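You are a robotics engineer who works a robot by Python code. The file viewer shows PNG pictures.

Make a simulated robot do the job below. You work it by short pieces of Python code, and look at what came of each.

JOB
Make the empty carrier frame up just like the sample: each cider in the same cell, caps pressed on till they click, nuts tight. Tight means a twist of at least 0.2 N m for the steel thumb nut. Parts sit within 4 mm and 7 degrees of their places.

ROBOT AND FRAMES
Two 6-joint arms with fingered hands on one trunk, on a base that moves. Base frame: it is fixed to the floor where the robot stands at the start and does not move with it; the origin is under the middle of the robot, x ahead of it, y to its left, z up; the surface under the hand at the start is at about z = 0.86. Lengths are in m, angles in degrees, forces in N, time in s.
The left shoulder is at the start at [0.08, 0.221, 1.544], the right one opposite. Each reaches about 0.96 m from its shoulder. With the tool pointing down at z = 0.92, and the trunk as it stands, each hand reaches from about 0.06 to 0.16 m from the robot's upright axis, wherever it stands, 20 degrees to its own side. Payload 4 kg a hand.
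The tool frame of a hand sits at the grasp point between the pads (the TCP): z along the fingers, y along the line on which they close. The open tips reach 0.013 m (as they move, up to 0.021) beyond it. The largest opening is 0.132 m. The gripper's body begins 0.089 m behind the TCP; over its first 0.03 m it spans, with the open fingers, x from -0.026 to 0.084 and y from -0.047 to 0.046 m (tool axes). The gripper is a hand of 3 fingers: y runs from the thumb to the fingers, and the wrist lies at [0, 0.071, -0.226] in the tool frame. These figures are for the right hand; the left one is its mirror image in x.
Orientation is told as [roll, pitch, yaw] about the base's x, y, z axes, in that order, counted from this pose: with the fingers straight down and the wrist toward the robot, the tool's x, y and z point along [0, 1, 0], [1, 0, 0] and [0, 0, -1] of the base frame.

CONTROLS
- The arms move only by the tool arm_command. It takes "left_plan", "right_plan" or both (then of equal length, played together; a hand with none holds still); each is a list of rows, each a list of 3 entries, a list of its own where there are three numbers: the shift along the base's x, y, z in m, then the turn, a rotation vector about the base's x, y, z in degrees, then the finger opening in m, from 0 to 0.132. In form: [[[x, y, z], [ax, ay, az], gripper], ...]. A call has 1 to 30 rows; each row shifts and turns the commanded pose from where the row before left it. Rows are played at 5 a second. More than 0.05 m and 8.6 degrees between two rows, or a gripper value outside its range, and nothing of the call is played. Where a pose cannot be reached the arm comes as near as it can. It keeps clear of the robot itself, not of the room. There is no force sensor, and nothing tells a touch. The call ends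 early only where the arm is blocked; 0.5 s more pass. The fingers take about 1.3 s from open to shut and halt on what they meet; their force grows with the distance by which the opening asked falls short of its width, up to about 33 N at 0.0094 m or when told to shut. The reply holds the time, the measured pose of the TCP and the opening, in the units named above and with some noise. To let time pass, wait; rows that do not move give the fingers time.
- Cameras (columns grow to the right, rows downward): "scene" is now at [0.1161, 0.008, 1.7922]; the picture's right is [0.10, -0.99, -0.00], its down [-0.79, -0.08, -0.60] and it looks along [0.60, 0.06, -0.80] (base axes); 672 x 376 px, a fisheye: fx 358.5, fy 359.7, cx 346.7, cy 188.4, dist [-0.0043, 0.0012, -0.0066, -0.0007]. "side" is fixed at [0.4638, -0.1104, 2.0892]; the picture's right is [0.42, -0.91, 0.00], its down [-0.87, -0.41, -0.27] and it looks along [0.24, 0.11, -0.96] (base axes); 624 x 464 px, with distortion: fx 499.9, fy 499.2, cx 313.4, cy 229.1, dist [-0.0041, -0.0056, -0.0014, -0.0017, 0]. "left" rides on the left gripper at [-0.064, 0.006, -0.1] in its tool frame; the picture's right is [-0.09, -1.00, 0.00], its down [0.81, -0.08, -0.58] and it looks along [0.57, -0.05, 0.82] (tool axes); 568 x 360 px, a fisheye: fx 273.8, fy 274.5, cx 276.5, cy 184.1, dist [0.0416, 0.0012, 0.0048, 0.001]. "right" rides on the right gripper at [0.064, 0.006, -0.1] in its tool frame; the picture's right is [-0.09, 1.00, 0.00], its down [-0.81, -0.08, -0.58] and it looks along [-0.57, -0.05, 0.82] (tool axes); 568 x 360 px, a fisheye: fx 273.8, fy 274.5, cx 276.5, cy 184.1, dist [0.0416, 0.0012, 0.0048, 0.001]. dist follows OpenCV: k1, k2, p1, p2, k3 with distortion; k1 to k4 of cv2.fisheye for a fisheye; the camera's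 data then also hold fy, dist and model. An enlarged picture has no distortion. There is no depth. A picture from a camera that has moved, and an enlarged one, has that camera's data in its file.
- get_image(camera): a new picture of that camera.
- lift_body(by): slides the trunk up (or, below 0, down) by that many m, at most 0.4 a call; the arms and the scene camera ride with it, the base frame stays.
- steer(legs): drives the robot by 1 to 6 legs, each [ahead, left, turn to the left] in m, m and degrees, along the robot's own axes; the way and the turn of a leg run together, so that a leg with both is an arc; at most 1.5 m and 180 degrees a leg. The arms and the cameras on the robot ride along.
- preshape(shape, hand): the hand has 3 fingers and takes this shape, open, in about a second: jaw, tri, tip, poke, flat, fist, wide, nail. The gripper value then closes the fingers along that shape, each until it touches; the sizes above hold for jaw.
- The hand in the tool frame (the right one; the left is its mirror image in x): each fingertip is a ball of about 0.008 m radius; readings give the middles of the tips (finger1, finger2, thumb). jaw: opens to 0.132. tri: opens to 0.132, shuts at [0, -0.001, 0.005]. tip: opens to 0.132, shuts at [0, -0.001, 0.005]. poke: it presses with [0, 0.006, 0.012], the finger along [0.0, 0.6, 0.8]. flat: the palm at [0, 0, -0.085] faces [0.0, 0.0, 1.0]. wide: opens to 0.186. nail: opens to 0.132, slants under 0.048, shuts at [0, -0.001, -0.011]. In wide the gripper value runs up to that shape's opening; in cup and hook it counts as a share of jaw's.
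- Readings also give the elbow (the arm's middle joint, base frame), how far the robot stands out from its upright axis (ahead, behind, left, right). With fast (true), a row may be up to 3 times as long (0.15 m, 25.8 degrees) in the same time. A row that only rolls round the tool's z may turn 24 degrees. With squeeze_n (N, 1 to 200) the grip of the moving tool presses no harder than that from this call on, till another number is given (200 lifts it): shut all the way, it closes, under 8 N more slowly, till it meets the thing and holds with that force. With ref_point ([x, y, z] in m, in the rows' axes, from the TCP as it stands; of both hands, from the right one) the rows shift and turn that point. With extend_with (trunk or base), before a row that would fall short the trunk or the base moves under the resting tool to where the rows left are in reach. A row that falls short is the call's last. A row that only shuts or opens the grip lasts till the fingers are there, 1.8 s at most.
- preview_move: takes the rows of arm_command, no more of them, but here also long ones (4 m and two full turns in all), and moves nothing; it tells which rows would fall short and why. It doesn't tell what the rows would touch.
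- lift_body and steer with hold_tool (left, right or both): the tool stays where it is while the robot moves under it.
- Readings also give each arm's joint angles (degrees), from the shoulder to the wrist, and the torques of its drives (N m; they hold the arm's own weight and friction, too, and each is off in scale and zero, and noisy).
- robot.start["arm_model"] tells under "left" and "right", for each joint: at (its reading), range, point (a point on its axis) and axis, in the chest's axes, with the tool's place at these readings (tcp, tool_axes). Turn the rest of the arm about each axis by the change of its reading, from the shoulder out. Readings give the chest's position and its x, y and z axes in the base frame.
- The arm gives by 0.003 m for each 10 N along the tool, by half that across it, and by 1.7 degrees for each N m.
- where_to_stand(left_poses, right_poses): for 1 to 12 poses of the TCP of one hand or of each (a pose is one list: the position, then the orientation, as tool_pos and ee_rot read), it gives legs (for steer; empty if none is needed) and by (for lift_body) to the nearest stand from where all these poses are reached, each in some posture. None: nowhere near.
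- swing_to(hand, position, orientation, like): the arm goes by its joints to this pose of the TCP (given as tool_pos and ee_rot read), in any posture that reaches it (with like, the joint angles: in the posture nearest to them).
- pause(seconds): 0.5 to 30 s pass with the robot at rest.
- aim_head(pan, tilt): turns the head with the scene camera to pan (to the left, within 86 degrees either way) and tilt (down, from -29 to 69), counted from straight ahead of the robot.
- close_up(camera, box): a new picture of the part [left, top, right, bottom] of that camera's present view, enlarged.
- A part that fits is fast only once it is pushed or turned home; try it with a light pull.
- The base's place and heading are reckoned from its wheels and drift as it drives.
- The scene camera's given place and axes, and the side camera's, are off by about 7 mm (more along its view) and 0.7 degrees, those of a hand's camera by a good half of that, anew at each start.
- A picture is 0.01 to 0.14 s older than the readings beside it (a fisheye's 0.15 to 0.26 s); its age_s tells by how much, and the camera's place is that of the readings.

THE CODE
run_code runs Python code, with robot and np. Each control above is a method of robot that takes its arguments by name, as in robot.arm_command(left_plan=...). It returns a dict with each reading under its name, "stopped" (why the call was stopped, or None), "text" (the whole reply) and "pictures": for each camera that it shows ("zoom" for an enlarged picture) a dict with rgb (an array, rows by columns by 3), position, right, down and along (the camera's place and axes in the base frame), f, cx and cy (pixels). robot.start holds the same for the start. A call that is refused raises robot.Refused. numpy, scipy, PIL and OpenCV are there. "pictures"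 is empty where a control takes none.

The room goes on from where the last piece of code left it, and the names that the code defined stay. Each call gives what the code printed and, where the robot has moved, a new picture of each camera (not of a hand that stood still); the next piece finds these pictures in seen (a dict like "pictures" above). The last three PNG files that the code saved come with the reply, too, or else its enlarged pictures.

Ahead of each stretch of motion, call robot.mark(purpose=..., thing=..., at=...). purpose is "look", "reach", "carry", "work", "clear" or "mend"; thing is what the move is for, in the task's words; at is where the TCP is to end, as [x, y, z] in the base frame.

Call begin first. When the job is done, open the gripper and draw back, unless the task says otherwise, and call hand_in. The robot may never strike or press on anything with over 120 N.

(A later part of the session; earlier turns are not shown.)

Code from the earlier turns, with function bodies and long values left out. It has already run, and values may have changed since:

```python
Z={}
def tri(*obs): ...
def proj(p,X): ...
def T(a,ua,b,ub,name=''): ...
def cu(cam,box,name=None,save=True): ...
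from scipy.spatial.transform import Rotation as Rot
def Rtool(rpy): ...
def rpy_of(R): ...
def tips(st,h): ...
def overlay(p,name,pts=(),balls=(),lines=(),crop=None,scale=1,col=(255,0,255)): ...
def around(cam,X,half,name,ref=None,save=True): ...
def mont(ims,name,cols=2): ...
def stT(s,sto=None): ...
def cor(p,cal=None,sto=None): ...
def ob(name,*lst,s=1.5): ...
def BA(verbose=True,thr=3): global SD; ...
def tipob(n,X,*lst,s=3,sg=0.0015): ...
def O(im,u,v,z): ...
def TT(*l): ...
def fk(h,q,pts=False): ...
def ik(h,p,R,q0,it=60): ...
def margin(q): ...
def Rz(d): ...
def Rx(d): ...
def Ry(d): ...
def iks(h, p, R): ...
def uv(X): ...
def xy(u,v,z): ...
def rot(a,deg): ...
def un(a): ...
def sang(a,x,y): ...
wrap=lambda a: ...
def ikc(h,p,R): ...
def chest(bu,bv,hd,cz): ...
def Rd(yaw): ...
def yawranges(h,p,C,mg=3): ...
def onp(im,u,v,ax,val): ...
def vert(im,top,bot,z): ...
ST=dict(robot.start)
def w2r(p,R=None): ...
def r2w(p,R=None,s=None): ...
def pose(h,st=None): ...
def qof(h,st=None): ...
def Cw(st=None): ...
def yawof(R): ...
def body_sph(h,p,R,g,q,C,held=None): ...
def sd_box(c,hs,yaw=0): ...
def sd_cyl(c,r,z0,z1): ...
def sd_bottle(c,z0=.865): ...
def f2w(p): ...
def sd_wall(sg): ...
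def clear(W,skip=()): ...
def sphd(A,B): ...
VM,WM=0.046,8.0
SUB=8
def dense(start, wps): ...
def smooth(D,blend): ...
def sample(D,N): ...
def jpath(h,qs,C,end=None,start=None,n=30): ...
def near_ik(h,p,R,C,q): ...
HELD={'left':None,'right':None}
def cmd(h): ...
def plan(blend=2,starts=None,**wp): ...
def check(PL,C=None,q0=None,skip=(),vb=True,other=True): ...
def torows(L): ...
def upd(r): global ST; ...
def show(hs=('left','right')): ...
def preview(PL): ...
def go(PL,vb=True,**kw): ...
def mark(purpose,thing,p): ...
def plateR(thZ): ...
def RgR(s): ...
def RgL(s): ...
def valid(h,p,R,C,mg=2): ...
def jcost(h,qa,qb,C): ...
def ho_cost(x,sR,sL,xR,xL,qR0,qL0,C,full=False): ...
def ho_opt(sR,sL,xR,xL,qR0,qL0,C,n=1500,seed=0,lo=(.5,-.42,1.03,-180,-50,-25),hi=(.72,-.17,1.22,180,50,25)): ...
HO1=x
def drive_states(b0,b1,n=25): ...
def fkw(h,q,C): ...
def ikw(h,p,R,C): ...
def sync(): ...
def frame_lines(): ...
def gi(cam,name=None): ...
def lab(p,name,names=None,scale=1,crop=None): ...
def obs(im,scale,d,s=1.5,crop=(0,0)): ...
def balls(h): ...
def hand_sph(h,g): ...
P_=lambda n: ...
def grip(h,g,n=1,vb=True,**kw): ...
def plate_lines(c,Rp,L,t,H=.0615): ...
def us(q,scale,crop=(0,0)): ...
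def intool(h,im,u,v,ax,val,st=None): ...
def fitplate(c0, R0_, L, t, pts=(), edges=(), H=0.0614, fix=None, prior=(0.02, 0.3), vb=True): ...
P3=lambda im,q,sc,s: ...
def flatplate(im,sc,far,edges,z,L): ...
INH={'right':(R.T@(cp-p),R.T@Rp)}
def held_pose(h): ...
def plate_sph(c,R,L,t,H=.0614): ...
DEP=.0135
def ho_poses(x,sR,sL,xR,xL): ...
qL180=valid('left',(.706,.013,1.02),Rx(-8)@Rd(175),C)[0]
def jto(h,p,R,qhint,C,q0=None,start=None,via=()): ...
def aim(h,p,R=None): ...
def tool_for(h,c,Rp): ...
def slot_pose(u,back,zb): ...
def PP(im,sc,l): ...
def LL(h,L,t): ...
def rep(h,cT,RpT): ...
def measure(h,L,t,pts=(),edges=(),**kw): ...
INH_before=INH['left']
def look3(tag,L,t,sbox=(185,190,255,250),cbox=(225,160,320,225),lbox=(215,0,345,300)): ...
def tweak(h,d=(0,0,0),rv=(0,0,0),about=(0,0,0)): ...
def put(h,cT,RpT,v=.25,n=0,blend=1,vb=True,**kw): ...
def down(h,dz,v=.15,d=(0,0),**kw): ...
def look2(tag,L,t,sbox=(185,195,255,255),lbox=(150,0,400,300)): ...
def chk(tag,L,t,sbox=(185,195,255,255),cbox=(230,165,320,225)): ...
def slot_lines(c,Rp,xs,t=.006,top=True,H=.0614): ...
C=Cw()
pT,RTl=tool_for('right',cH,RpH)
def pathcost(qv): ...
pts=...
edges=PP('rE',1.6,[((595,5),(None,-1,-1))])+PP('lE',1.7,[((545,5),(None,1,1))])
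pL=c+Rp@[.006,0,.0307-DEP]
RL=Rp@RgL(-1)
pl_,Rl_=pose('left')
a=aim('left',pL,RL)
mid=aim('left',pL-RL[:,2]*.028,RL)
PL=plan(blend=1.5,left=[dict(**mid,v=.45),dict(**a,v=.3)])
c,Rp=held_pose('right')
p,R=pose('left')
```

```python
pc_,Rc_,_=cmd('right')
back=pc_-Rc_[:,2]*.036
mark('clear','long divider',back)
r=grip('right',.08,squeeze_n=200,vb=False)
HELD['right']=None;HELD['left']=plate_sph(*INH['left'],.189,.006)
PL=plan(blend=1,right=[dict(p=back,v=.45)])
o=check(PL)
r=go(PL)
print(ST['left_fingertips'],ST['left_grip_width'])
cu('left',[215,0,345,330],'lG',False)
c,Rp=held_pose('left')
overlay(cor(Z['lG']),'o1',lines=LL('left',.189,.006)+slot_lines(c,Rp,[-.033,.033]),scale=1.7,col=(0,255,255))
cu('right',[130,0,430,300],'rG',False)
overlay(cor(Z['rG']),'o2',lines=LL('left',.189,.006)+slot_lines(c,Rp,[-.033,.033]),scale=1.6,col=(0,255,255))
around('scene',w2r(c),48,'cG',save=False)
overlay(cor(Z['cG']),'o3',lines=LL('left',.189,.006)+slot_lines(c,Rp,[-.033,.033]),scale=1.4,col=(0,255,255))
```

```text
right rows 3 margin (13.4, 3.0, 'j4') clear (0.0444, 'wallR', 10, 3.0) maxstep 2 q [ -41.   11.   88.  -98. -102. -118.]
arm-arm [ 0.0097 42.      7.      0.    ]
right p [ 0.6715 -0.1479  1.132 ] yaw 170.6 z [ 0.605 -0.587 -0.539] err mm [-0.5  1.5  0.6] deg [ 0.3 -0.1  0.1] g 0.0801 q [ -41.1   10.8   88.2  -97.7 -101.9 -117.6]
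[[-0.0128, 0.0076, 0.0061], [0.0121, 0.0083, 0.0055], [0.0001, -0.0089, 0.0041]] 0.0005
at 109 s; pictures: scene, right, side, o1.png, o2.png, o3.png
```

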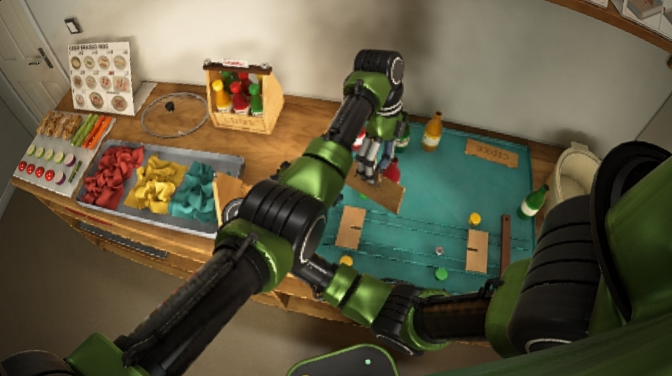

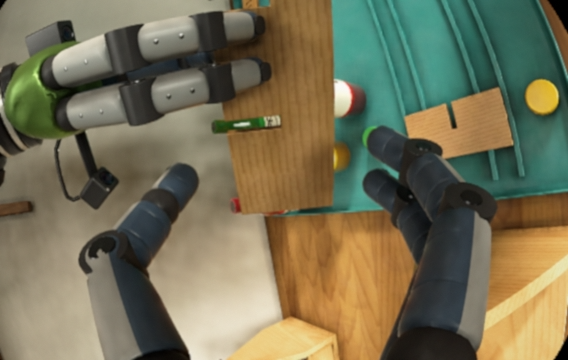

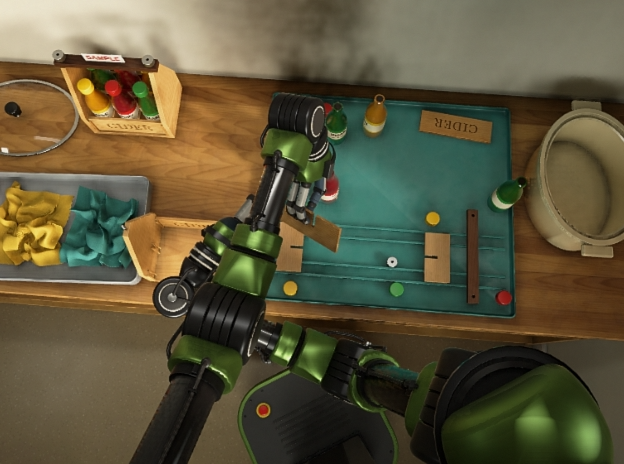

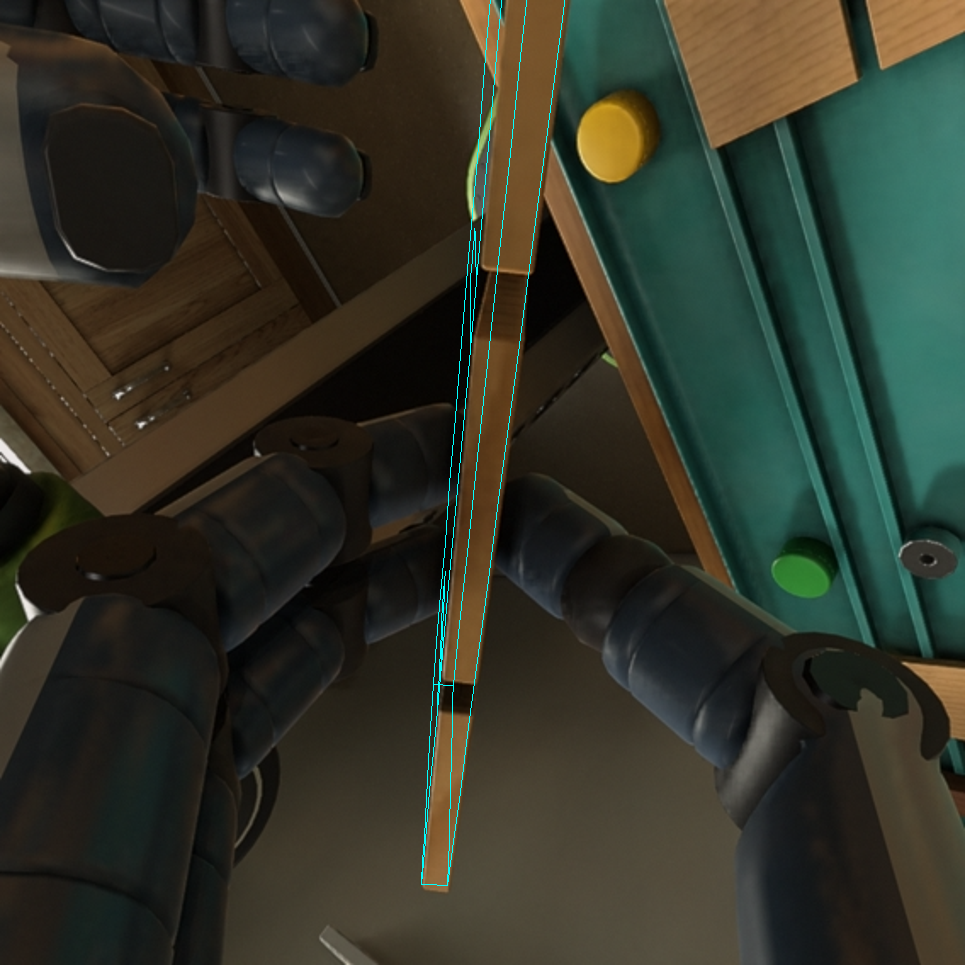

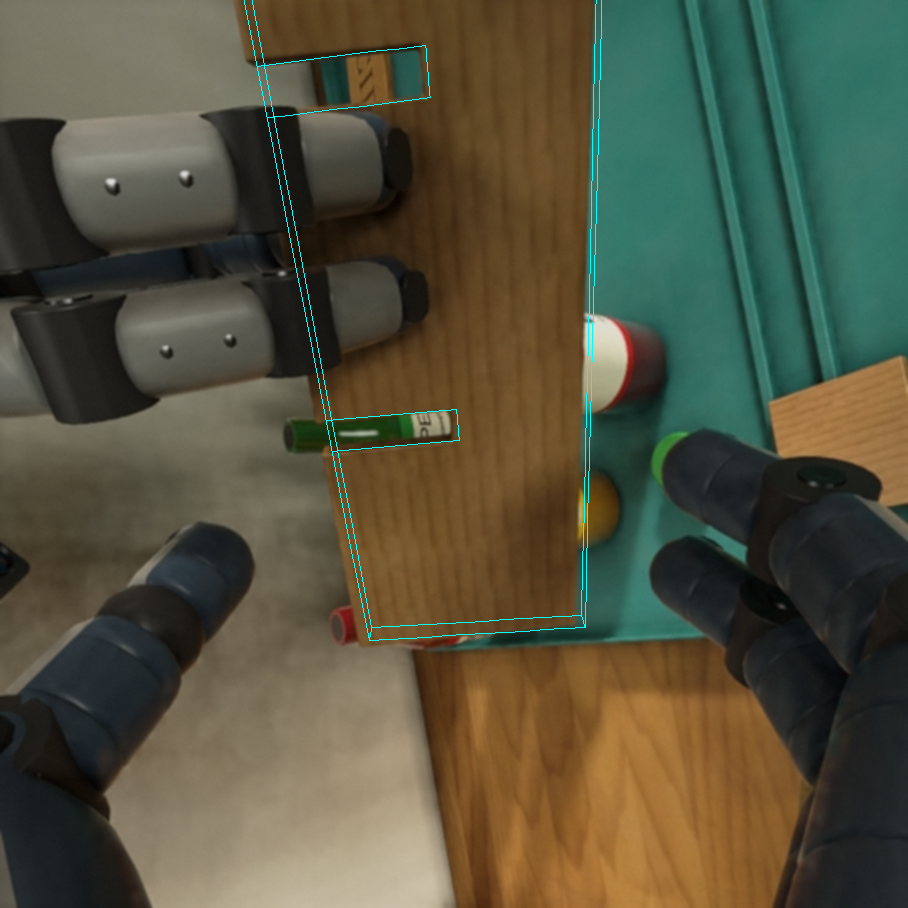

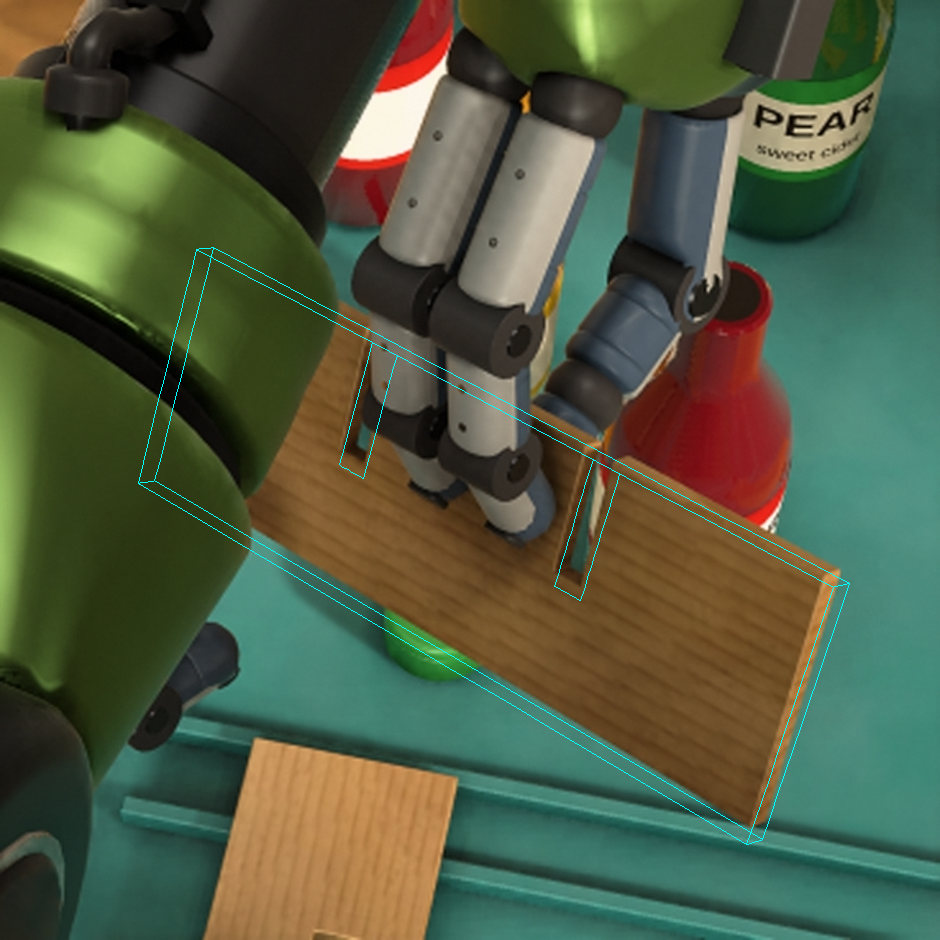

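```python
ptsL=PP('lG',1.7,[((424,890),(1,-1,1)),((448,892),(1,1,1)),((443,680),(.0292,-1,1)),((474,682),(.0292,1,1)),((440,711),(.0368,-1,1)),((470,713),(.0368,1,1)),((482,268),(-.0368,-1,1)),((533,272),(-.0368,1,1)),((476,337),(-.0292,-1,1)),((524,340),(-.0292,1,1))])
ptsR=PP('rG',1.6,[((360,645),(-1,-1,1)),((582,630),(-1,-1,-1)),((246,62),(.0368,-1,1)),((424,46),(.0368,-1,0.0)),((429,98),(.0292,-1,0.0)),((322,456),(-.0368,-1,1)),((457,441),(-.0368,-1,0.0))])
ptsC=PP('cG',1.4,[((825,573),(1,-1,1)),((840,570),(1,1,1)),((752,826),(1,-1,-1))])
p,R=pose('left')
for nm,pp in(('L',ptsL),('LR',ptsL+ptsR),('LRC',ptsL+ptsR+ptsC)):
    c,Rp=fitplate(*held_pose('left'),.189,.006,pts=pp,prior=(.005,.06))
    print(nm,R.T@(c-p),np.degrees(Rot.from_matrix(RgL(-1)@(R.T@Rp)).as_rotvec()).round(2))
print(INH_before)
```

```text
res mm [-0.2  0.3 -0.4  0.1 -0.1  0.1 -0.   0.1 -0.2  0.1 -0.4  0.4 -0.   0.1 -0.2  0.1 -0.3  0.4 -0.   0.2  0.  -0.2  0.1  0.1  0.2  0.  -0.2  0.  -0.
 -0. ] sd [0.92 0.72 0.76 2.16 0.36 0.12]
L [-0.0079  0.0003  0.0166] [-0.09 -0.22  0.05]
res mm [ 0.2 -0.1 -0.5  0.5 -0.5 -0.1 -0.2  0.3 -0.1 -0.1 -0.2  0.5 -0.1  0.3 -0.1 -0.  -0.2  0.4 -0.5  0.9  0.4 -0.7  0.8  0.4 -0.3  0.7  0.1 -0.5  0.7
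  0.2 -0.2  1.6 -0.2 -0.  -0.5 -0.1  1.1  0.5  1.2 -0.1 -0.7  0.9 -0.1 -0.9  0.9  0.2  1.4 -0.3  0.3 -0.7  0.6] sd [0.2  0.14 0.15 0.48 0.09 0.1 ]
LR [-0.0072  0.0004  0.0168] [-0.03  0.33  0.26]
res mm [-0.1  0.2 -0.5  0.1 -0.1 -0.  -0.2  0.4 -0.2 -0.2 -0.1  0.4 -0.1  0.3 -0.2 -0.1 -0.1  0.4 -0.2  0.6  0.1 -0.4  0.6  0.2 -0.   0.5 -0.1 -0.2  0.5
  0.1 -0.   1.8  0.1 -0.5 -0.5 -0.6  1.1  0.2  1.8 -0.1 -1.1  1.4 -0.  -1.2  1.4  0.4  1.3  0.2  0.3 -0.8  0.7 -1.2  0.5 -0.8 -1.3  0.2 -0.8  0.1
  1.6  0. ] sd [0.16 0.1  0.12 0.36 0.07 0.09]
LRC [-0.0076 -0.0002  0.0164] [1.32 0.08 0.15]
(array([-0.0393,  0.    ,  0.009 ]), array([[-0.9927,  0.0101,  0.1203],
       [ 0.0136,  0.9995,  0.0285],
       [-0.12  ,  0.03  , -0.9923]]))
at 109 s; pictures: none, as the robot has not moved
```

```python
INH['left']=(np.array([-.0076,.0003,.0166]),RgL(-1).T@Rot.from_rotvec(np.radians([.3,0,.1])).as_matrix());HELD['left']=plate_sph(*INH['left'],.189,.006)
C=Cw()
def Cz(cz,C0=None):
    C0=C0 or Cw();return C0[0],np.array([C0[1][0],C0[1][1],cz])
print(C[1])
for cz in(1.44,1.42,1.40,1.38,1.35):
    print(cz,yawranges('right',[1.0368,-.589,.878],Cz(cz),mg=1),[q.round(0) for q in ikw('right',[1.0368,-.589,.878],Rd(176.5),Cz(cz))])
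print(HO1)
qR0=valid('right',[.688,-.35,.88],Rd(270),C);print(qR0)
print(qL180)
import time
t0=time.time()
for sL in(-1,1):
  for xR,xL in((-.047,.006),(.047,-.006)):
    x,I=ho_opt(1,sL,xR,xL,qR0[0],np.array(qL180[0] if isinstance(qL180,list) else qL180),C,n=500)
    print(sL,xR,x.round(3),I,time.time()-t0)
```

```text
[ 0.1721 -0.289   1.5429]
1.44 [[(146, 162), (174, 190)], [(-176, -170), (146, 152)]] [array([ 44.,  49.,  27.,  10., -37., 164.]), array([  44.,   49.,   27., -170.,   37.,  -16.])]
1.42 [[(130, 162), (174, 204)], [(-174, -156), (130, 150)]] [array([ 44.,  47.,  35.,   9., -43., 166.]), array([  44.,   47.,   35., -171.,   43.,  -14.])]
1.4 [[(120, 160), (174, 214)], [(-174, -146), (120, 148)]] [array([ 44.,  45.,  42.,   8., -47., 167.]), array([  44.,   45.,   42., -172.,   47.,  -13.])]
1.38 [[(112, 160), (176, 224)], [(-172, -136), (112, 148)]] [array([ 44.,  44.,  46.,   8., -51., 167.]), array([  44.,   44.,   46., -172.,   51.,  -13.])]
1.35 [[(102, 160), (176, 234)], [(-170, -126), (102, 146)]] [array([ 44.,  44.,  52.,   7., -57., 168.]), array([  44.,   44.,   52., -173.,   57.,  -12.])]
[  0.7186  -0.17     1.0528 135.4762 -37.794   -2.6561]
[array([ 27.5219,  -6.0707,  92.6588,  40.0153, -85.3725,  90.2795]), array([  27.5219,   -6.0707,   92.6588, -139.9902,   85.3626,  -89.718 ])]
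[-18.6933  22.392   79.2788  18.8922 -64.7145 163.557 ]
-1 -0.047 [  0.711  -0.317   1.053 -50.687 -31.524  14.442] {'c': np.float64(21.2), 'cR': np.float64(8.1), 'cL': np.float64(8.0), 'd': 0.035, 'e': 0.052, 'qR': array([-11.6302,   1.5601, 107.2906, -19.9145, -99.6156,  97.6395]), 'qL': array([-61.9549,  56.6293,  26.5162,  -7.6289, -70.8067, 153.8118])} 10.215610980987549
-1 0.047 [  0.708  -0.334   1.03  -54.224 -28.035  13.282] {'c': np.float64(21.6), 'cR': np.float64(8.5), 'cL': np.float64(8.1), 'd': 0.043, 'e': 0.098, 'qR': array([-15.0368, -13.4205, 113.407 , -23.7953, -94.6713, 105.4161]), 'qL': array([-61.8245,  57.5284,  21.8927,  -4.8076, -63.8638, 150.9434])} 22.663621425628662
1 -0.047 [  0.605  -0.319   1.041  60.97  -10.611  22.872] {'c': np.float64(42.2), 'cR': np.float64(17.6), 'cL': np.float64(14.9), 'd': 0.055, 'e': 0.134, 'qR': array([ 52.5897, -36.2771, 124.1608,  42.5018, -98.107 , -68.1229]), 'qL': array([ -49.6053,   55.735 ,   20.7417,   46.6958, -106.3284,   87.6038])} 30.802382707595825
1 0.047 [ 0.633 -0.299  1.049 71.249 -8.648 24.278] {'c': np.float64(42.2), 'cR': np.float64(18.5), 'cL': np.float64(13.5), 'd': 0.054, 'e': 0.105, 'qR': array([  48.668 ,  -13.1302,  103.0559,   43.9951, -104.7329,  -70.3888]), 'qL': array([ -45.993 ,   51.606 ,   31.4753,   48.786 , -106.5816,   98.2944])} 37.70938730239868
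at 109 s; pictures: none, as the robot has not moved
```

```python
C=Cw();CZ2=1.415;dz=C[1][2]-CZ2
S2c=np.mean([P_('s2_%d'%i) for i in range(4)],0);print(S2c,[P_('s2_%d'%i) for i in range(4)])
pRt=np.array([S2c[0]-.004,S2c[1],.873+.05+dz]);RRt=Rd(176.5)
qRt=near_ik('right',pRt,RRt,C,np.array([44,45,38,8,-45,166.]));print(qRt)
cT,RpT=slot_pose(0,True,.95);print(cT,RpT)
for back in(True,False):
    p_,R_=tool_for('left',*slot_pose(0,back,.95));print(back,yawof(R_))
```

```text
[ 1.0367 -0.5893  0.873 ] [array([ 1.0784, -0.4993,  0.873 ]), array([ 1.0565, -0.6869,  0.873 ]), array([ 0.9954, -0.6793,  0.8729]), array([ 1.0167, -0.4916,  0.873 ])]
[ 44.0762  43.2377  50.1497   7.7399 -54.0844 167.802 ]
[0.6397 0.0509 0.9807] [[ 0.0009 -1.      0.    ]
 [ 1.      0.0009  0.    ]
 [ 0.      0.      1.    ]]
True -0.15000091386173695
False 179.8499990861383
at 109 s; pictures: none, as the robot has not moved
```

```python
def cat(PLs):
    out=list(PLs[0])
    for L in PLs[1:]: out+=L[1:]
    return out
def optvia(h,qa,qb,C,g,held=None,others=(),dmin=.03,emin=.03,zmin=.90,n=300,seed=0,nv=1,ta=.15,tb=.85,skip=('table',),sg=6):
    rg=np.random.default_rng(seed)
    def cost(V):
        Q=[qa,*V,qb];dm=em=zm=9;L=0;mg=99
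        seg=np.array([np.abs(b-a).max() for a,b in zip(Q[:-1],Q[1:])]);cs=np.r_[0,np.cumsum(seg)]/seg.sum();last=None
        for t in np.linspace(0,1,22):
            q=np.array([np.interp(t,cs,[x[k] for x in Q]) for k in range(6)]);p,R,_=fkw(h,q,C);W=body_sph(h,p,R,g,q,C,held)
            if last is not None: L+=np.hypot(np.linalg.norm(p-last[0])/VM,np.degrees(Rot.from_matrix(R@last[1].T).magnitude())/WM)
            last=(p,R)
            if ta<=t<=tb:
                for O_ in others: dm=min(dm,sphd(O_,W)[0])
                em=min(em,clear(W,skip)[0]);zm=min(zm,(W[:,2]-W[:,3]).min())
        for q in V: mg=min(mg,margin(q),q[2]-14)
        return L+seg.sum()/30+max(0,dmin-dm)*1000+max(0,emin-em)*1000+max(0,zmin-zm)*1000+max(0,6-mg),round(dm,3),round(em,3),round(zm,3),round(L,1)
    V=np.array([qa+(qb-qa)*(i+1)/(nv+1) for i in range(nv)]);cb=cost(V)
    for k in range(n):
        Y=V+rg.normal(size=V.shape)*sg*(1-k/(n*1.1));cy=cost(Y)
        if cy[0]<cb[0]: V,cb=Y,cy
    return list(V),cb
def WB(h):
    p,R,g=cmd(h);return body_sph(h,p,R,g,qof(h),Cw(),HELD[h])
V,cb=optvia('right',qof('right'),qRt,C,.07,others=[WB('left')],dmin=.025,ta=.03,tb=1,nv=2,n=500,zmin=.95)
print(V,cb)
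pathR=jto('right',pRt,RRt,qRt,C,via=V)
PLr=plan(blend=2,right=[dict(path=pathR,g=.051)])
o=check(PLr)
for (p,R,g),q in zip(PLr['right'],o['right']['qs'][::2]):
    print(p.round(3),R[:,2].round(2),q.round(0), round(sphd(WB('left'),body_sph('right',p,R,g,q,C))[0],3))
```

```text
[array([ -8.0373,  26.8307,  88.9505, -74.4834, -96.1324, -29.1412]), array([-13.4635,  36.4293,  65.5577, -36.6088, -74.4706,  80.7098])] (np.float64(115.49068291367679), -0.03, 0.034, np.float64(1.038), np.float64(51.3))
right rows 48 margin (4.2, 48.0, 'j5') clear (0.0323, 'wallR', 11, 2.5) maxstep 9 q [ 44.  43.  50.   8. -54. 168.]
arm-arm [-0.0537 26.     37.     33.5   ]
[ 0.672 -0.149  1.131] [ 0.6  -0.59 -0.54] [ -41.   11.   88.  -98. -102. -118.] 0.024
[ 0.678 -0.148  1.131] [ 0.61 -0.58 -0.55] [ -40.   11.   88.  -97. -102. -116.] 0.026
[ 0.694 -0.144  1.132] [ 0.61 -0.53 -0.58] [ -38.   12.   88.  -96. -101. -111.] 0.018
[ 0.716 -0.14   1.133] [ 0.63 -0.47 -0.62] [ -36.   13.   88.  -94. -101. -104.] 0.009
[ 0.738 -0.136  1.137] [ 0.65 -0.41 -0.64] [ -33.   15.   88.  -92. -100.  -98.] 0.001
[ 0.761 -0.134  1.143] [ 0.67 -0.35 -0.65] [ -31.   16.   88.  -91. -100.  -91.] -0.008
[ 0.784 -0.133  1.15 ] [ 0.7  -0.29 -0.65] [ -28.   17.   88.  -89. -100.  -85.] -0.021
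[ 0.807 -0.134  1.159] [ 0.73 -0.24 -0.63] [-26.  18.  88. -87. -99. -78.] -0.009
[ 0.83  -0.137  1.17 ] [ 0.77 -0.2  -0.61] [-24.  19.  89. -86. -99. -72.] -0.008
[ 0.852 -0.142  1.182] [ 0.8  -0.16 -0.58] [-21.  21.  89. -84. -98. -65.] -0.002
[ 0.875 -0.149  1.196] [ 0.83 -0.14 -0.53] [-19.  22.  89. -82. -98. -59.] 0.002
[ 0.896 -0.158  1.21 ] [ 0.87 -0.12 -0.48] [-16.  23.  89. -81. -98. -52.] -0.006
[ 0.917 -0.169  1.226] [ 0.9  -0.11 -0.43] [-14.  24.  89. -79. -97. -46.] -0.024
[ 0.936 -0.183  1.243] [ 0.92 -0.12 -0.37] [-12.  25.  89. -77. -97. -40.] -0.008
[ 0.954 -0.197  1.259] [ 0.94 -0.13 -0.3 ] [-10.  26.  89. -76. -96. -33.] -0.015
[ 0.968 -0.2    1.269] [ 0.96 -0.12 -0.24] [ -8.  27.  88. -73. -95. -26.] -0.018
[ 0.976 -0.187  1.272] [ 0.98 -0.1  -0.18] [ -9.  28.  86. -70. -94. -18.] -0.014
[ 0.983 -0.173  1.273] [ 0.99 -0.08 -0.13] [ -9.  29.  85. -67. -92.  -9.] -0.011
[ 0.988 -0.161  1.273] [ 0.99 -0.07 -0.07] [ -9.  29.  83. -65. -91.  -1.] -0.008
[ 0.991 -0.15   1.273] [ 1.   -0.08 -0.03] [-10.  30.  81. -62. -89.   8.] -0.005
[ 0.994 -0.141  1.271] [ 1.   -0.09  0.01] [-10.  31.  79. -59. -87.  16.] -0.002
[ 0.996 -0.133  1.268] [ 0.99 -0.12  0.04] [-11.  32.  78. -56. -86.  24.] 0.001
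[ 0.997 -0.126  1.263] [ 0.99 -0.15  0.05] [-11.  32.  76. -53. -84.  32.] 0.003
[ 0.997 -0.121  1.257] [ 0.98 -0.19  0.05] [-11.  33.  74. -50. -83.  40.] 0.001
[ 0.996 -0.116  1.25 ] [ 0.97 -0.24  0.05] [-12.  34.  72. -48. -81.  48.] -0.001
[ 0.994 -0.112  1.241] [ 0.96 -0.29  0.02] [-12.  34.  71. -45. -80.  56.] -0.003
[ 0.991 -0.108  1.23 ] [ 0.94 -0.34 -0.01] [-13.  35.  69. -42. -78.  64.] -0.004
[ 0.988 -0.104  1.218] [ 0.92 -0.38 -0.06] [-13.  36.  68. -40. -77.  71.] -0.006
[ 0.987 -0.106  1.205] [ 0.9  -0.43 -0.11] [-13.  36.  66. -37. -75.  79.] -0.006
[ 0.995 -0.126  1.193] [ 0.85 -0.49 -0.17] [-11.  37.  65. -35. -74.  84.] -0.002
[ 1.008 -0.159  1.182] [ 0.8  -0.56 -0.23] [ -8.  37.  64. -32. -73.  90.] 0.0
[ 1.02  -0.193  1.17 ] [ 0.74 -0.61 -0.29] [ -4.  38.  63. -30. -71.  94.] -0.01
[ 1.029 -0.225  1.159] [ 0.67 -0.65 -0.35] [ -1.  38.  62. -27. -70.  99.] -0.028
[ 1.036 -0.257  1.147] [ 0.6  -0.68 -0.41] [  2.  38.  61. -25. -69. 104.] -0.049
[ 1.041 -0.288  1.136] [ 0.53 -0.7  -0.48] [  5.  39.  61. -22. -68. 109.] -0.049
[ 1.045 -0.317  1.125] [ 0.45 -0.71 -0.54] [  8.  39.  60. -20. -67. 114.] -0.028
[ 1.047 -0.345  1.114] [ 0.38 -0.7  -0.61] [ 11.  39.  59. -17. -66. 118.] -0.011
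[ 1.048 -0.372  1.104] [ 0.31 -0.68 -0.67] [ 14.  40.  58. -15. -65. 123.] 0.003
[ 1.048 -0.398  1.094] [ 0.24 -0.65 -0.72] [ 18.  40.  57. -13. -64. 128.] 0.02
[ 1.047 -0.422  1.086] [ 0.18 -0.61 -0.78] [ 21.  40.  57. -10. -63. 132.] 0.038
[ 1.045 -0.446  1.078] [ 0.12 -0.55 -0.83] [ 24.  41.  56.  -8. -61. 137.] 0.058
[ 1.044 -0.468  1.071] [ 0.07 -0.49 -0.87] [ 27.  41.  55.  -6. -60. 141.] 0.077
[ 1.042 -0.489  1.065] [ 0.03 -0.42 -0.91] [ 29.  42.  54.  -4. -59. 146.] 0.097
[ 1.04 -0.51  1.06] [ 0.   -0.34 -0.94] [ 32.  42.  53.  -1. -58. 150.] 0.117
[ 1.038 -0.53   1.056] [-0.01 -0.26 -0.97] [ 35.  42.  53.   1. -57. 155.] 0.132
[ 1.036 -0.55   1.053] [-0.02 -0.17 -0.98] [ 38.  43.  52.   3. -56. 159.] 0.145
[ 1.034 -0.57   1.052] [-0.02 -0.09 -1.  ] [ 41.  43.  51.   6. -55. 163.] 0.158
[ 1.033 -0.584  1.051] [-0.01 -0.02 -1.  ] [ 43.  43.  50.   7. -54. 167.] 0.167
[ 1.033 -0.589  1.051] [ 0. -0. -1.] [ 44.  43.  50.   8. -54. 168.] 0.171
at 109 s; pictures: none, as the robot has not moved
```

```python
def optvia(h,qa,qb,C,g,held=None,others=(),dmin=.03,emin=.03,zmin=.90,n=300,seed=0,nv=1,ta=.15,tb=.85,skip=('table',),sg=6,V0=None,ns=24):
    rg=np.random.default_rng(seed)
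    def cost(V):
        Q=[qa,*V,qb];dm=em=zm=9;L=0;mg=99
        seg=np.array([np.abs(b-a).max() for a,b in zip(Q[:-1],Q[1:])]);cs=np.r_[0,np.cumsum(seg)]/seg.sum();last=None
        for t in np.unique(np.r_[np.linspace(0,1,ns),cs,cs[1]*np.array([.25,.5,.75])]):
            q=np.array([np.interp(t,cs,[x[k] for x in Q]) for k in range(6)]);p,R,_=fkw(h,q,C);W=body_sph(h,p,R,g,q,C,held)
            if last is not None: L+=np.hypot(np.linalg.norm(p-last[0])/VM,np.degrees(Rot.from_matrix(R@last[1].T).magnitude())/WM)
            last=(p,R)
            if ta<=t<=tb:
                for O_ in others: dm=min(dm,sphd(O_,W)[0])
                em=min(em,clear(W,skip)[0]);zm=min(zm,(W[:,2]-W[:,3]).min())
        for q in V: mg=min(mg,margin(q),q[2]-14)
        return L+seg.sum()/30+max(0,dmin-dm)*1000+max(0,emin-em)*1000+max(0,zmin-zm)*1000+max(0,6-mg),round(dm,3),round(em,3),round(zm,3),round(L,1)
    V=np.array(V0,float) if V0 is not None else np.array([qa+(qb-qa)*(i+1)/(nv+1) for i in range(nv)]);cb=cost(V)
    for k in range(n):
        Y=V+rg.normal(size=V.shape)*sg*(1-k/(n*1.1))*(rg.random(V.shape)<.5);cy=cost(Y)
        if cy[0]<cb[0]: V,cb=Y,cy
    return list(V),cb
V,cb=optvia('right',qof('right'),qRt,C,.07,others=[WB('left')],dmin=.022,ta=0,tb=1,V0=[[-30,-2,100,-85,-104,-110],[10,0,100,-35,-95,-60],[35,20,80,0,-75,60]],n=700,zmin=.95)
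print(np.round(V),cb)
pathR=jto('right',pRt,RRt,qRt,C,via=V)
PLr=plan(blend=2,right=[dict(path=pathR,g=.051)])
o=check(PLr)
for (p,R,g),q in zip(PLr['right'],o['right']['qs'][::2]):
    print(p.round(3),R[:,2].round(2),q.round(0), round(sphd(WB('left'),body_sph('right',p,R,g,q,C))[0],3))
```

```text
[[ -52.   -6.  105.  -99. -109. -100.]
 [  17.  -36.  139.  -57.  -89.  -40.]
 [  38.   11.   89.  -14.  -88.   42.]] (np.float64(69.72929742132587), 0.012, 0.037, np.float64(0.969), np.float64(49.9))
right rows 47 margin (4.2, 47.0, 'j5') clear (0.0416, 'wall', 19, 47.0) maxstep 8 q [ 44.  43.  50.   8. -54. 168.]
arm-arm [-0.0085 62.      9.      7.5   ]
[ 0.672 -0.149  1.131] [ 0.6  -0.59 -0.54] [ -41.   11.   88.  -98. -102. -118.] 0.024
[ 0.662 -0.155  1.127] [ 0.62 -0.57 -0.54] [ -42.    9.   90.  -98. -102. -116.] 0.017
[ 0.637 -0.172  1.118] [ 0.66 -0.5  -0.56] [ -45.    3.   96.  -98. -104. -111.] 0.006
[ 0.613 -0.198  1.109] [ 0.7  -0.42 -0.57] [ -48.   -3.  102.  -98. -107. -104.] 0.015
[ 0.617 -0.23   1.1  ] [ 0.71 -0.38 -0.6 ] [ -46.   -8.  107.  -96. -107.  -97.] 0.012
[ 0.638 -0.264  1.091] [ 0.68 -0.36 -0.64] [ -40.  -12.  111.  -92. -106.  -90.] -0.007
[ 0.655 -0.298  1.084] [ 0.65 -0.33 -0.68] [ -33.  -14.  114.  -88. -104.  -85.] 0.005
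[ 0.665 -0.331  1.079] [ 0.64 -0.31 -0.7 ] [ -26.  -17.  117.  -84. -102.  -79.] -0.002
[ 0.671 -0.363  1.077] [ 0.63 -0.28 -0.72] [ -20.  -20.  120.  -80. -100.  -74.] 0.003
[ 0.673 -0.392  1.077] [ 0.64 -0.26 -0.73] [-14. -22. 123. -77. -99. -68.] 0.032
[ 0.672 -0.419  1.078] [ 0.64 -0.24 -0.73] [ -9. -25. 126. -73. -97. -63.] 0.059
[ 0.668 -0.445  1.082] [ 0.66 -0.23 -0.72] [ -3. -27. 129. -70. -95. -58.] 0.083
[ 0.662 -0.468  1.087] [ 0.67 -0.22 -0.7 ] [  2. -30. 132. -67. -94. -54.] 0.103
[ 0.655 -0.49   1.093] [ 0.69 -0.23 -0.68] [  8. -32. 134. -63. -92. -49.] 0.12
[ 0.646 -0.51   1.101] [ 0.71 -0.24 -0.66] [ 13. -34. 137. -60. -91. -44.] 0.139
[ 0.647 -0.522  1.102] [ 0.74 -0.25 -0.63] [ 17. -34. 137. -57. -90. -39.] 0.145
[ 0.663 -0.524  1.093] [ 0.76 -0.26 -0.6 ] [ 19. -32. 135. -54. -90. -33.] 0.133
[ 0.686 -0.524  1.08 ] [ 0.78 -0.27 -0.57] [ 21. -28. 131. -50. -89. -27.] 0.114
[ 0.709 -0.525  1.069] [ 0.79 -0.29 -0.54] [ 22. -25. 127. -47. -89. -21.] 0.098
[ 0.731 -0.528  1.06 ] [ 0.8  -0.32 -0.51] [ 24. -21. 123. -44. -89. -14.] 0.087
[ 0.753 -0.534  1.052] [ 0.8  -0.35 -0.49] [ 25. -18. 119. -40. -89.  -8.] 0.081
[ 0.773 -0.54   1.044] [ 0.79 -0.39 -0.47] [ 27. -14. 115. -37. -89.  -2.] 0.081
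[ 0.793 -0.549  1.038] [ 0.77 -0.43 -0.46] [ 28. -11. 112. -34. -89.   5.] 0.087
[ 0.811 -0.558  1.032] [ 0.75 -0.48 -0.46] [ 30.  -7. 108. -31. -89.  11.] 0.098
[ 0.829 -0.569  1.028] [ 0.72 -0.52 -0.46] [ 31.  -4. 104. -27. -89.  17.] 0.113
[ 0.845 -0.58   1.024] [ 0.68 -0.56 -0.47] [ 33.  -0. 100. -24. -89.  23.] 0.121
[ 0.859 -0.591  1.021] [ 0.63 -0.6  -0.48] [ 34.   3.  97. -21. -89.  29.] 0.128
[ 0.873 -0.603  1.018] [ 0.58 -0.64 -0.51] [ 36.   7.  93. -18. -89.  35.] 0.129
[ 0.884 -0.615  1.017] [ 0.53 -0.67 -0.53] [ 37.  10.  90. -15. -88.  41.] 0.129
[ 0.894 -0.624  1.018] [ 0.47 -0.7  -0.54] [ 38.  12.  87. -13. -87.  48.] 0.13
[ 0.901 -0.631  1.02 ] [ 0.42 -0.73 -0.54] [ 38.  14.  85. -12. -85.  56.] 0.13
[ 0.908 -0.637  1.021] [ 0.37 -0.75 -0.55] [ 39.  16.  82. -10. -83.  63.] 0.131
[ 0.914 -0.642  1.022] [ 0.31 -0.76 -0.57] [ 39.  18.  80.  -9. -81.  70.] 0.132
[ 0.92  -0.645  1.022] [ 0.25 -0.77 -0.59] [ 39.  20.  78.  -8. -79.  77.] 0.134
[ 0.925 -0.647  1.022] [ 0.2  -0.76 -0.62] [ 40.  22.  76.  -7. -77.  85.] 0.136
[ 0.931 -0.648  1.022] [ 0.14 -0.74 -0.65] [ 40.  23.  73.  -5. -75.  92.] 0.139
[ 0.937 -0.648  1.021] [ 0.09 -0.71 -0.69] [ 41.  25.  71.  -4. -73.  99.] 0.138
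[ 0.943 -0.646  1.021] [ 0.05 -0.68 -0.74] [ 41.  27.  69.  -3. -71. 106.] 0.137
[ 0.95  -0.643  1.021] [ 0.01 -0.63 -0.78] [ 41.  29.  67.  -2. -69. 113.] 0.138
[ 0.957 -0.639  1.022] [-0.03 -0.57 -0.82] [ 42.  31.  65.  -1. -67. 120.] 0.139
[ 0.965 -0.633  1.023] [-0.05 -0.5  -0.86] [ 42.  33.  63.   1. -65. 127.] 0.142
[ 0.974 -0.627  1.024] [-0.06 -0.43 -0.9 ] [ 42.  34.  61.   2. -63. 134.] 0.145
[ 0.984 -0.62   1.027] [-0.07 -0.35 -0.93] [ 43.  36.  58.   3. -62. 141.] 0.149
[ 0.995 -0.613  1.031] [-0.07 -0.27 -0.96] [ 43.  38.  56.   4. -60. 147.] 0.153
[ 1.007 -0.605  1.036] [-0.05 -0.18 -0.98] [ 43.  40.  54.   5. -58. 154.] 0.159
[ 1.019 -0.597  1.043] [-0.03 -0.09 -1.  ] [ 44.  42.  52.   7. -56. 161.] 0.165
[ 1.029 -0.591  1.049] [-0.01 -0.02 -1.  ] [ 44.  43.  51.   7. -55. 166.] 0.169
[ 1.033 -0.589  1.051] [-0. -0. -1.] [ 44.  43.  50.   8. -54. 168.] 0.171
at 109 s; pictures: none, as the robot has not moved
```

```python
def plan2(blend=2,starts=None,**wp):
    D={h:smooth(dense((starts or {}).get(h) or cmd(h),w),blend) for h,w in wp.items()}
    N=max(int(np.ceil((len(d)-1)/SUB)) for d in D.values());out={}
    for h,d in D.items():
        n=max(int(np.ceil((len(d)-1)/SUB)),1);L=sample(d,n);out[h]=L+[L[-1]]*(N-n)
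    return out
def slotR(u,zb,dyaw=0,back=False):
    c,Rp=slot_pose(u,back,zb);return c,Rz(dyaw)@Rp
pl_,Rl_,_=cmd('left')
upL=pl_+np.array([.01,.015,.075])
qup=near_ik('left',upL,Rl_,C,qof('left'));print(qup)
Wup=body_sph('left',upL,Rl_,0,qup,C,HELD['left'])
V,cb=optvia('right',qof('right'),qRt,C,.07,others=[Wup],dmin=.035,ta=0,tb=1,V0=[[-16,-4,96,-69,-98,-98],[15,5,95,-30,-90,-40],[35,20,80,0,-75,60]],n=500,zmin=.95)
print(np.round(V),cb)
pathR=jto('right',pRt,RRt,qRt,C,via=V)
pA,RA=tool_for('left',*slotR(0,1.115,-25));pB,RB=tool_for('left',*slotR(0,.965,-20));pC,RC=tool_for('left',*slotR(0,.945,-5))
for p_,R_ in((pA,RA),(pB,RB),(pC,RC)): print(p_,near_ik('left',p_,R_,C,qof('left')))
qA=near_ik('left',pA,RA,C,qof('left'))
pathL=jto('left',pA,RA,qA,C,q0=qup,start=(upL,Rl_))
PL=plan2(blend=2,right=[dict(n=2),dict(path=pathR,g=.051)],left=[dict(p=upL,v=.55),dict(path=pathL,v=.45),dict(p=pB,R=RB,v=.45),dict(p=pC,R=RC,v=.3)])
o=check(PL)
for i in range(0,len(PL['left']),1):
    a=PL['left'][i];b=PL['right'][i];Wa=body_sph('left',*a,o['left']['qs'][2*i],C,HELD['left']);Wb=body_sph('right',*b,o['right']['qs'][2*i],C)
    print(i,a[0].round(3),b[0].round(3),b[1][:,2].round(2),np.round(sphd(Wa,Wb),3),clear(Wa,('table',)),round(clear(Wb,('table',))[0],3))
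```

```text
[ -41.9121   56.8986   49.2298   16.9555 -106.3699  166.5558]
[[  -3.   -4.   99.  -67. -106.  -87.]
 [  26.    8.   96.  -38.  -84.  -45.]
 [  24.   20.   81.   -9.  -80.   58.]] (np.float64(111.88438911135243), -0.016, 0.037, np.float64(0.95), np.float64(50.7))
[0.6368 0.0439 1.1623] [-14.2674  21.6953 106.371   25.274  -95.676  148.3821]
[0.6374 0.0436 1.0123] [-14.8974  13.2817  91.8898  23.1836 -72.7291 143.6234]
[0.6394 0.0433 0.9923] [-17.0026  11.8736  90.4311  13.2441 -64.7942 159.5967]
left rows 51 margin (5.8, 3.5, 'j5') clear (0.0018, 'wallR', 69, 33.0) maxstep 4 q [-17.  12.  90.  13. -65. 160.]
right rows 51 margin (4.2, 51.0, 'j5') clear (0.0416, 'wall', 19, 51.0) maxstep 8 q [ 44.  43.  50.   8. -54. 168.]
arm-arm [-0.041 62.    28.     9.   ]
0 [ 0.683 -0.22   1.136] [ 0.672 -0.149  1.131] [ 0.6  -0.59 -0.54] [ 0.024 11.    23.   ] (0.0844596383435337, 'wallR', 34) 0.044
1 [ 0.684 -0.219  1.142] [ 0.672 -0.149  1.131] [ 0.6  -0.59 -0.54] [ 0.025 12.    23.   ] (0.08509461024181376, 'wallR', 34) 0.044
2 [ 0.686 -0.215  1.159] [ 0.672 -0.149  1.131] [ 0.6  -0.59 -0.54] [ 0.014 41.    23.   ] (0.0875081776141404, 'wallR', 34) 0.044
3 [ 0.689 -0.211  1.183] [ 0.677 -0.158  1.125] [ 0.59 -0.59 -0.55] [ 0.009 43.    22.   ] (0.09234452649113062, 'wallR', 34) 0.047
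4 [ 0.692 -0.204  1.201] [ 0.689 -0.183  1.109] [ 0.54 -0.59 -0.6 ] [ 0.007 45.    19.   ] (0.09603051294205418, 'wallR', 34) 0.056
5 [ 0.696 -0.191  1.204] [ 0.702 -0.219  1.085] [ 0.47 -0.59 -0.66] [-0.007 46.    16.   ] (0.09388451910457256, 'wallR', 34) 0.059
6 [ 0.699 -0.173  1.197] [ 0.711 -0.256  1.062] [ 0.39 -0.57 -0.72] [-0.021 52.    25.   ] (0.08792989488078665, 'wallR', 34) 0.054
7 [ 0.701 -0.155  1.19 ] [ 0.715 -0.292  1.041] [ 0.33 -0.55 -0.77] [-0.024 56.    26.   ] (0.08155228936823052, 'wallR', 38) 0.058
8 [ 0.702 -0.136  1.183] [ 0.715 -0.326  1.021] [ 0.26 -0.52 -0.81] [-0.028 60.    27.   ] (0.07422359006375609, 'wallR', 40) 0.078
9 [ 0.702 -0.117  1.177] [ 0.71  -0.358  1.003] [ 0.21 -0.48 -0.85] [-0.041 62.    28.   ] (0.06615267504031147, 'wallR', 44) 0.095
10 [ 0.7   -0.098  1.172] [ 0.707 -0.383  0.989] [ 0.17 -0.43 -0.89] [ 0.005 69.    28.   ] (0.05677544261581957, 'wallR', 46) 0.1
11 [ 0.697 -0.079  1.167] [ 0.719 -0.395  0.981] [ 0.19 -0.37 -0.91] [ 0.047 70.    28.   ] (0.04736625831732831, 'wallR', 48) 0.09
12 [ 0.693 -0.06   1.163] [ 0.745 -0.398  0.981] [ 0.24 -0.29 -0.93] [ 0.085 72.    28.   ] (0.03936039377508726, 'wallR', 50) 0.071
13 [ 0.687 -0.041  1.161] [ 0.772 -0.401  0.983] [ 0.3  -0.23 -0.93] [ 0.124 63.    28.   ] (0.028836690685118998, 'wallR', 52) 0.058
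14 [ 0.679 -0.023  1.159] [ 0.799 -0.407  0.987] [ 0.37 -0.17 -0.91] [ 0.165 63.    28.   ] (0.019764183155184148, 'wallR', 54) 0.058
15 [ 0.67  -0.005  1.158] [ 0.825 -0.415  0.994] [ 0.44 -0.12 -0.89] [ 0.207 63.    28.   ] (0.015557600145812867, 'wallR', 56) 0.065
16 [0.66  0.012 1.159] [ 0.85  -0.426  1.002] [ 0.51 -0.08 -0.85] [ 0.251 63.    28.   ] (0.01846098214739512, 'wallR', 58) 0.076
17 [0.649 0.029 1.16 ] [ 0.874 -0.439  1.013] [ 0.58 -0.05 -0.81] [ 0.281 74.    34.   ] (0.028227001839230353, 'wallR', 60) 0.095
18 [0.64  0.04  1.156] [ 0.897 -0.454  1.026] [ 0.65 -0.04 -0.76] [ 0.29 74.   34.  ] (0.03392031848649503, 'wallR', 62) 0.082
19 [0.637 0.044 1.142] [ 0.917 -0.467  1.038] [ 0.71 -0.03 -0.7 ] [ 0.297 74.    34.   ] (0.0288305068942044, 'wallR', 62) 0.077
20 [0.637 0.044 1.122] [ 0.932 -0.472  1.046] [ 0.76 -0.04 -0.65] [ 0.301 74.    34.   ] (0.020504438644489784, 'wallL', 34) 0.071
21 [0.637 0.044 1.101] [ 0.944 -0.469  1.052] [ 0.8  -0.05 -0.6 ] [ 0.303 74.    34.   ] (0.013078551394739464, 'wallL', 34) 0.064
22 [0.637 0.044 1.081] [ 0.955 -0.468  1.057] [ 0.83 -0.08 -0.55] [ 0.305 74.    34.   ] (0.00848462402160139, 'wallL', 34) 0.063
23 [0.637 0.044 1.061] [ 0.964 -0.467  1.062] [ 0.86 -0.11 -0.5 ] [ 0.308 74.    34.   ] (0.007935617835386592, 'wallL', 34) 0.066
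24 [0.637 0.044 1.041] [ 0.972 -0.468  1.066] [ 0.87 -0.16 -0.47] [ 0.31 74.   34.  ] (0.007548067171701194, 'wallL', 64) 0.072
25 [0.637 0.044 1.023] [ 0.979 -0.469  1.069] [ 0.88 -0.2  -0.43] [ 0.313 74.    34.   ] (0.007077885173062842, 'wallL', 34) 0.079
26 [0.638 0.044 1.012] [ 0.984 -0.471  1.071] [ 0.88 -0.25 -0.41] [ 0.315 74.    34.   ] (0.0062474735125560505, 'wallL', 34) 0.087
27 [0.638 0.044 1.007] [ 0.988 -0.472  1.073] [ 0.87 -0.31 -0.4 ] [ 0.317 74.    34.   ] (0.005171724376237801, 'wallL', 34) 0.094
28 [0.638 0.043 1.004] [ 0.991 -0.474  1.073] [ 0.85 -0.36 -0.39] [ 0.319 74.    34.   ] (0.004195487981612158, 'wallL', 34) 0.09
29 [0.639 0.043 1.001] [ 0.992 -0.476  1.072] [ 0.82 -0.41 -0.4 ] [ 0.319 75.    34.   ] (0.003372988975359822, 'wallL', 34) 0.085
30 [0.639 0.043 0.998] [ 0.993 -0.478  1.07 ] [ 0.79 -0.46 -0.41] [ 0.319 75.    34.   ] (0.002705623299817669, 'wallL', 34) 0.078
31 [0.639 0.043 0.995] [ 0.992 -0.478  1.067] [ 0.74 -0.51 -0.44] [ 0.319 75.    34.   ] (0.002195925837346368, 'wallL', 35) 0.069
32 [0.639 0.043 0.993] [ 0.99  -0.478  1.063] [ 0.7  -0.55 -0.47] [ 0.319 75.    34.   ] (0.0019258665982326223, 'wallL', 64) 0.061
33 [0.639 0.043 0.992] [ 0.99  -0.482  1.06 ] [ 0.64 -0.58 -0.5 ] [ 0.321 75.    34.   ] (0.0018481851246052805, 'wallR', 69) 0.055
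34 [0.639 0.043 0.992] [ 0.991 -0.492  1.058] [ 0.59 -0.62 -0.52] [ 0.326 75.    34.   ] (0.0018481851246052805, 'wallR', 69) 0.054
35 [0.639 0.043 0.992] [ 0.993 -0.506  1.056] [ 0.53 -0.65 -0.55] [ 0.332 75.    34.   ] (0.0018481851246052805, 'wallR', 69) 0.056
36 [0.639 0.043 0.992] [ 0.994 -0.518  1.055] [ 0.46 -0.67 -0.58] [ 0.339 75.    34.   ] (0.0018481851246052805, 'wallR', 69) 0.06
37 [0.639 0.043 0.992] [ 0.995 -0.529  1.052] [ 0.4  -0.69 -0.61] [ 0.346 75.    34.   ] (0.0018481851246052805, 'wallR', 69) 0.065
38 [0.639 0.043 0.992] [ 0.996 -0.539  1.05 ] [ 0.33 -0.69 -0.65] [ 0.353 80.    40.   ] (0.0018481851246052805, 'wallR', 69) 0.072
39 [0.639 0.043 0.992] [ 0.996 -0.548  1.048] [ 0.27 -0.68 -0.69] [ 0.356 80.    40.   ] (0.0018481851246052805, 'wallR', 69) 0.081
40 [0.639 0.043 0.992] [ 0.997 -0.556  1.045] [ 0.21 -0.65 -0.73] [ 0.358 80.    40.   ] (0.0018481851246052805, 'wallR', 69) 0.09
41 [0.639 0.043 0.992] [ 0.997 -0.563  1.043] [ 0.15 -0.62 -0.77] [ 0.36 80.   40.  ] (0.0018481851246052805, 'wallR', 69) 0.095
42 [0.639 0.043 0.992] [ 0.998 -0.568  1.041] [ 0.1  -0.58 -0.81] [ 0.363 80.    40.   ] (0.0018481851246052805, 'wallR', 69) 0.094
43 [0.639 0.043 0.992] [ 1.    -0.573  1.039] [ 0.06 -0.53 -0.85] [ 0.365 80.    40.   ] (0.0018481851246052805, 'wallR', 69) 0.09
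44 [0.639 0.043 0.992] [ 1.002 -0.576  1.038] [ 0.02 -0.47 -0.88] [ 0.368 80.    40.   ] (0.0018481851246052805, 'wallR', 69) 0.083
45 [0.639 0.043 0.992] [ 1.005 -0.579  1.038] [-0.01 -0.4  -0.92] [ 0.37 80.   40.  ] (0.0018481851246052805, 'wallR', 69) 0.075
46 [0.639 0.043 0.992] [ 1.009 -0.582  1.039] [-0.02 -0.33 -0.95] [ 0.373 80.    40.   ] (0.0018481851246052805, 'wallR', 69) 0.068
47 [0.639 0.043 0.992] [ 1.013 -0.584  1.04 ] [-0.03 -0.25 -0.97] [ 0.375 80.    40.   ] (0.0018481851246052805, 'wallR', 69) 0.061
48 [0.639 0.043 0.992] [ 1.019 -0.586  1.043] [-0.03 -0.17 -0.99] [ 0.378 80.    40.   ] (0.0018481851246052805, 'wallR', 69) 0.055
49 [0.639 0.043 0.992] [ 1.026 -0.587  1.046] [-0.02 -0.08 -1.  ] [ 0.381 80.    40.   ] (0.0018481851246052805, 'wallR', 69) 0.048
50 [0.639 0.043 0.992] [ 1.031 -0.589  1.05 ] [-0.01 -0.02 -1.  ] [ 0.382 80.    40.   ] (0.0018481851246052805, 'wallR', 69) 0.043
51 [0.639 0.043 0.992] [ 1.033 -0.589  1.051] [ 0. -0. -1.] [ 0.383 80.    40.   ] (0.0018481851246052805, 'wallR', 69) 0.042
at 109 s; pictures: none, as the robot has not moved
```

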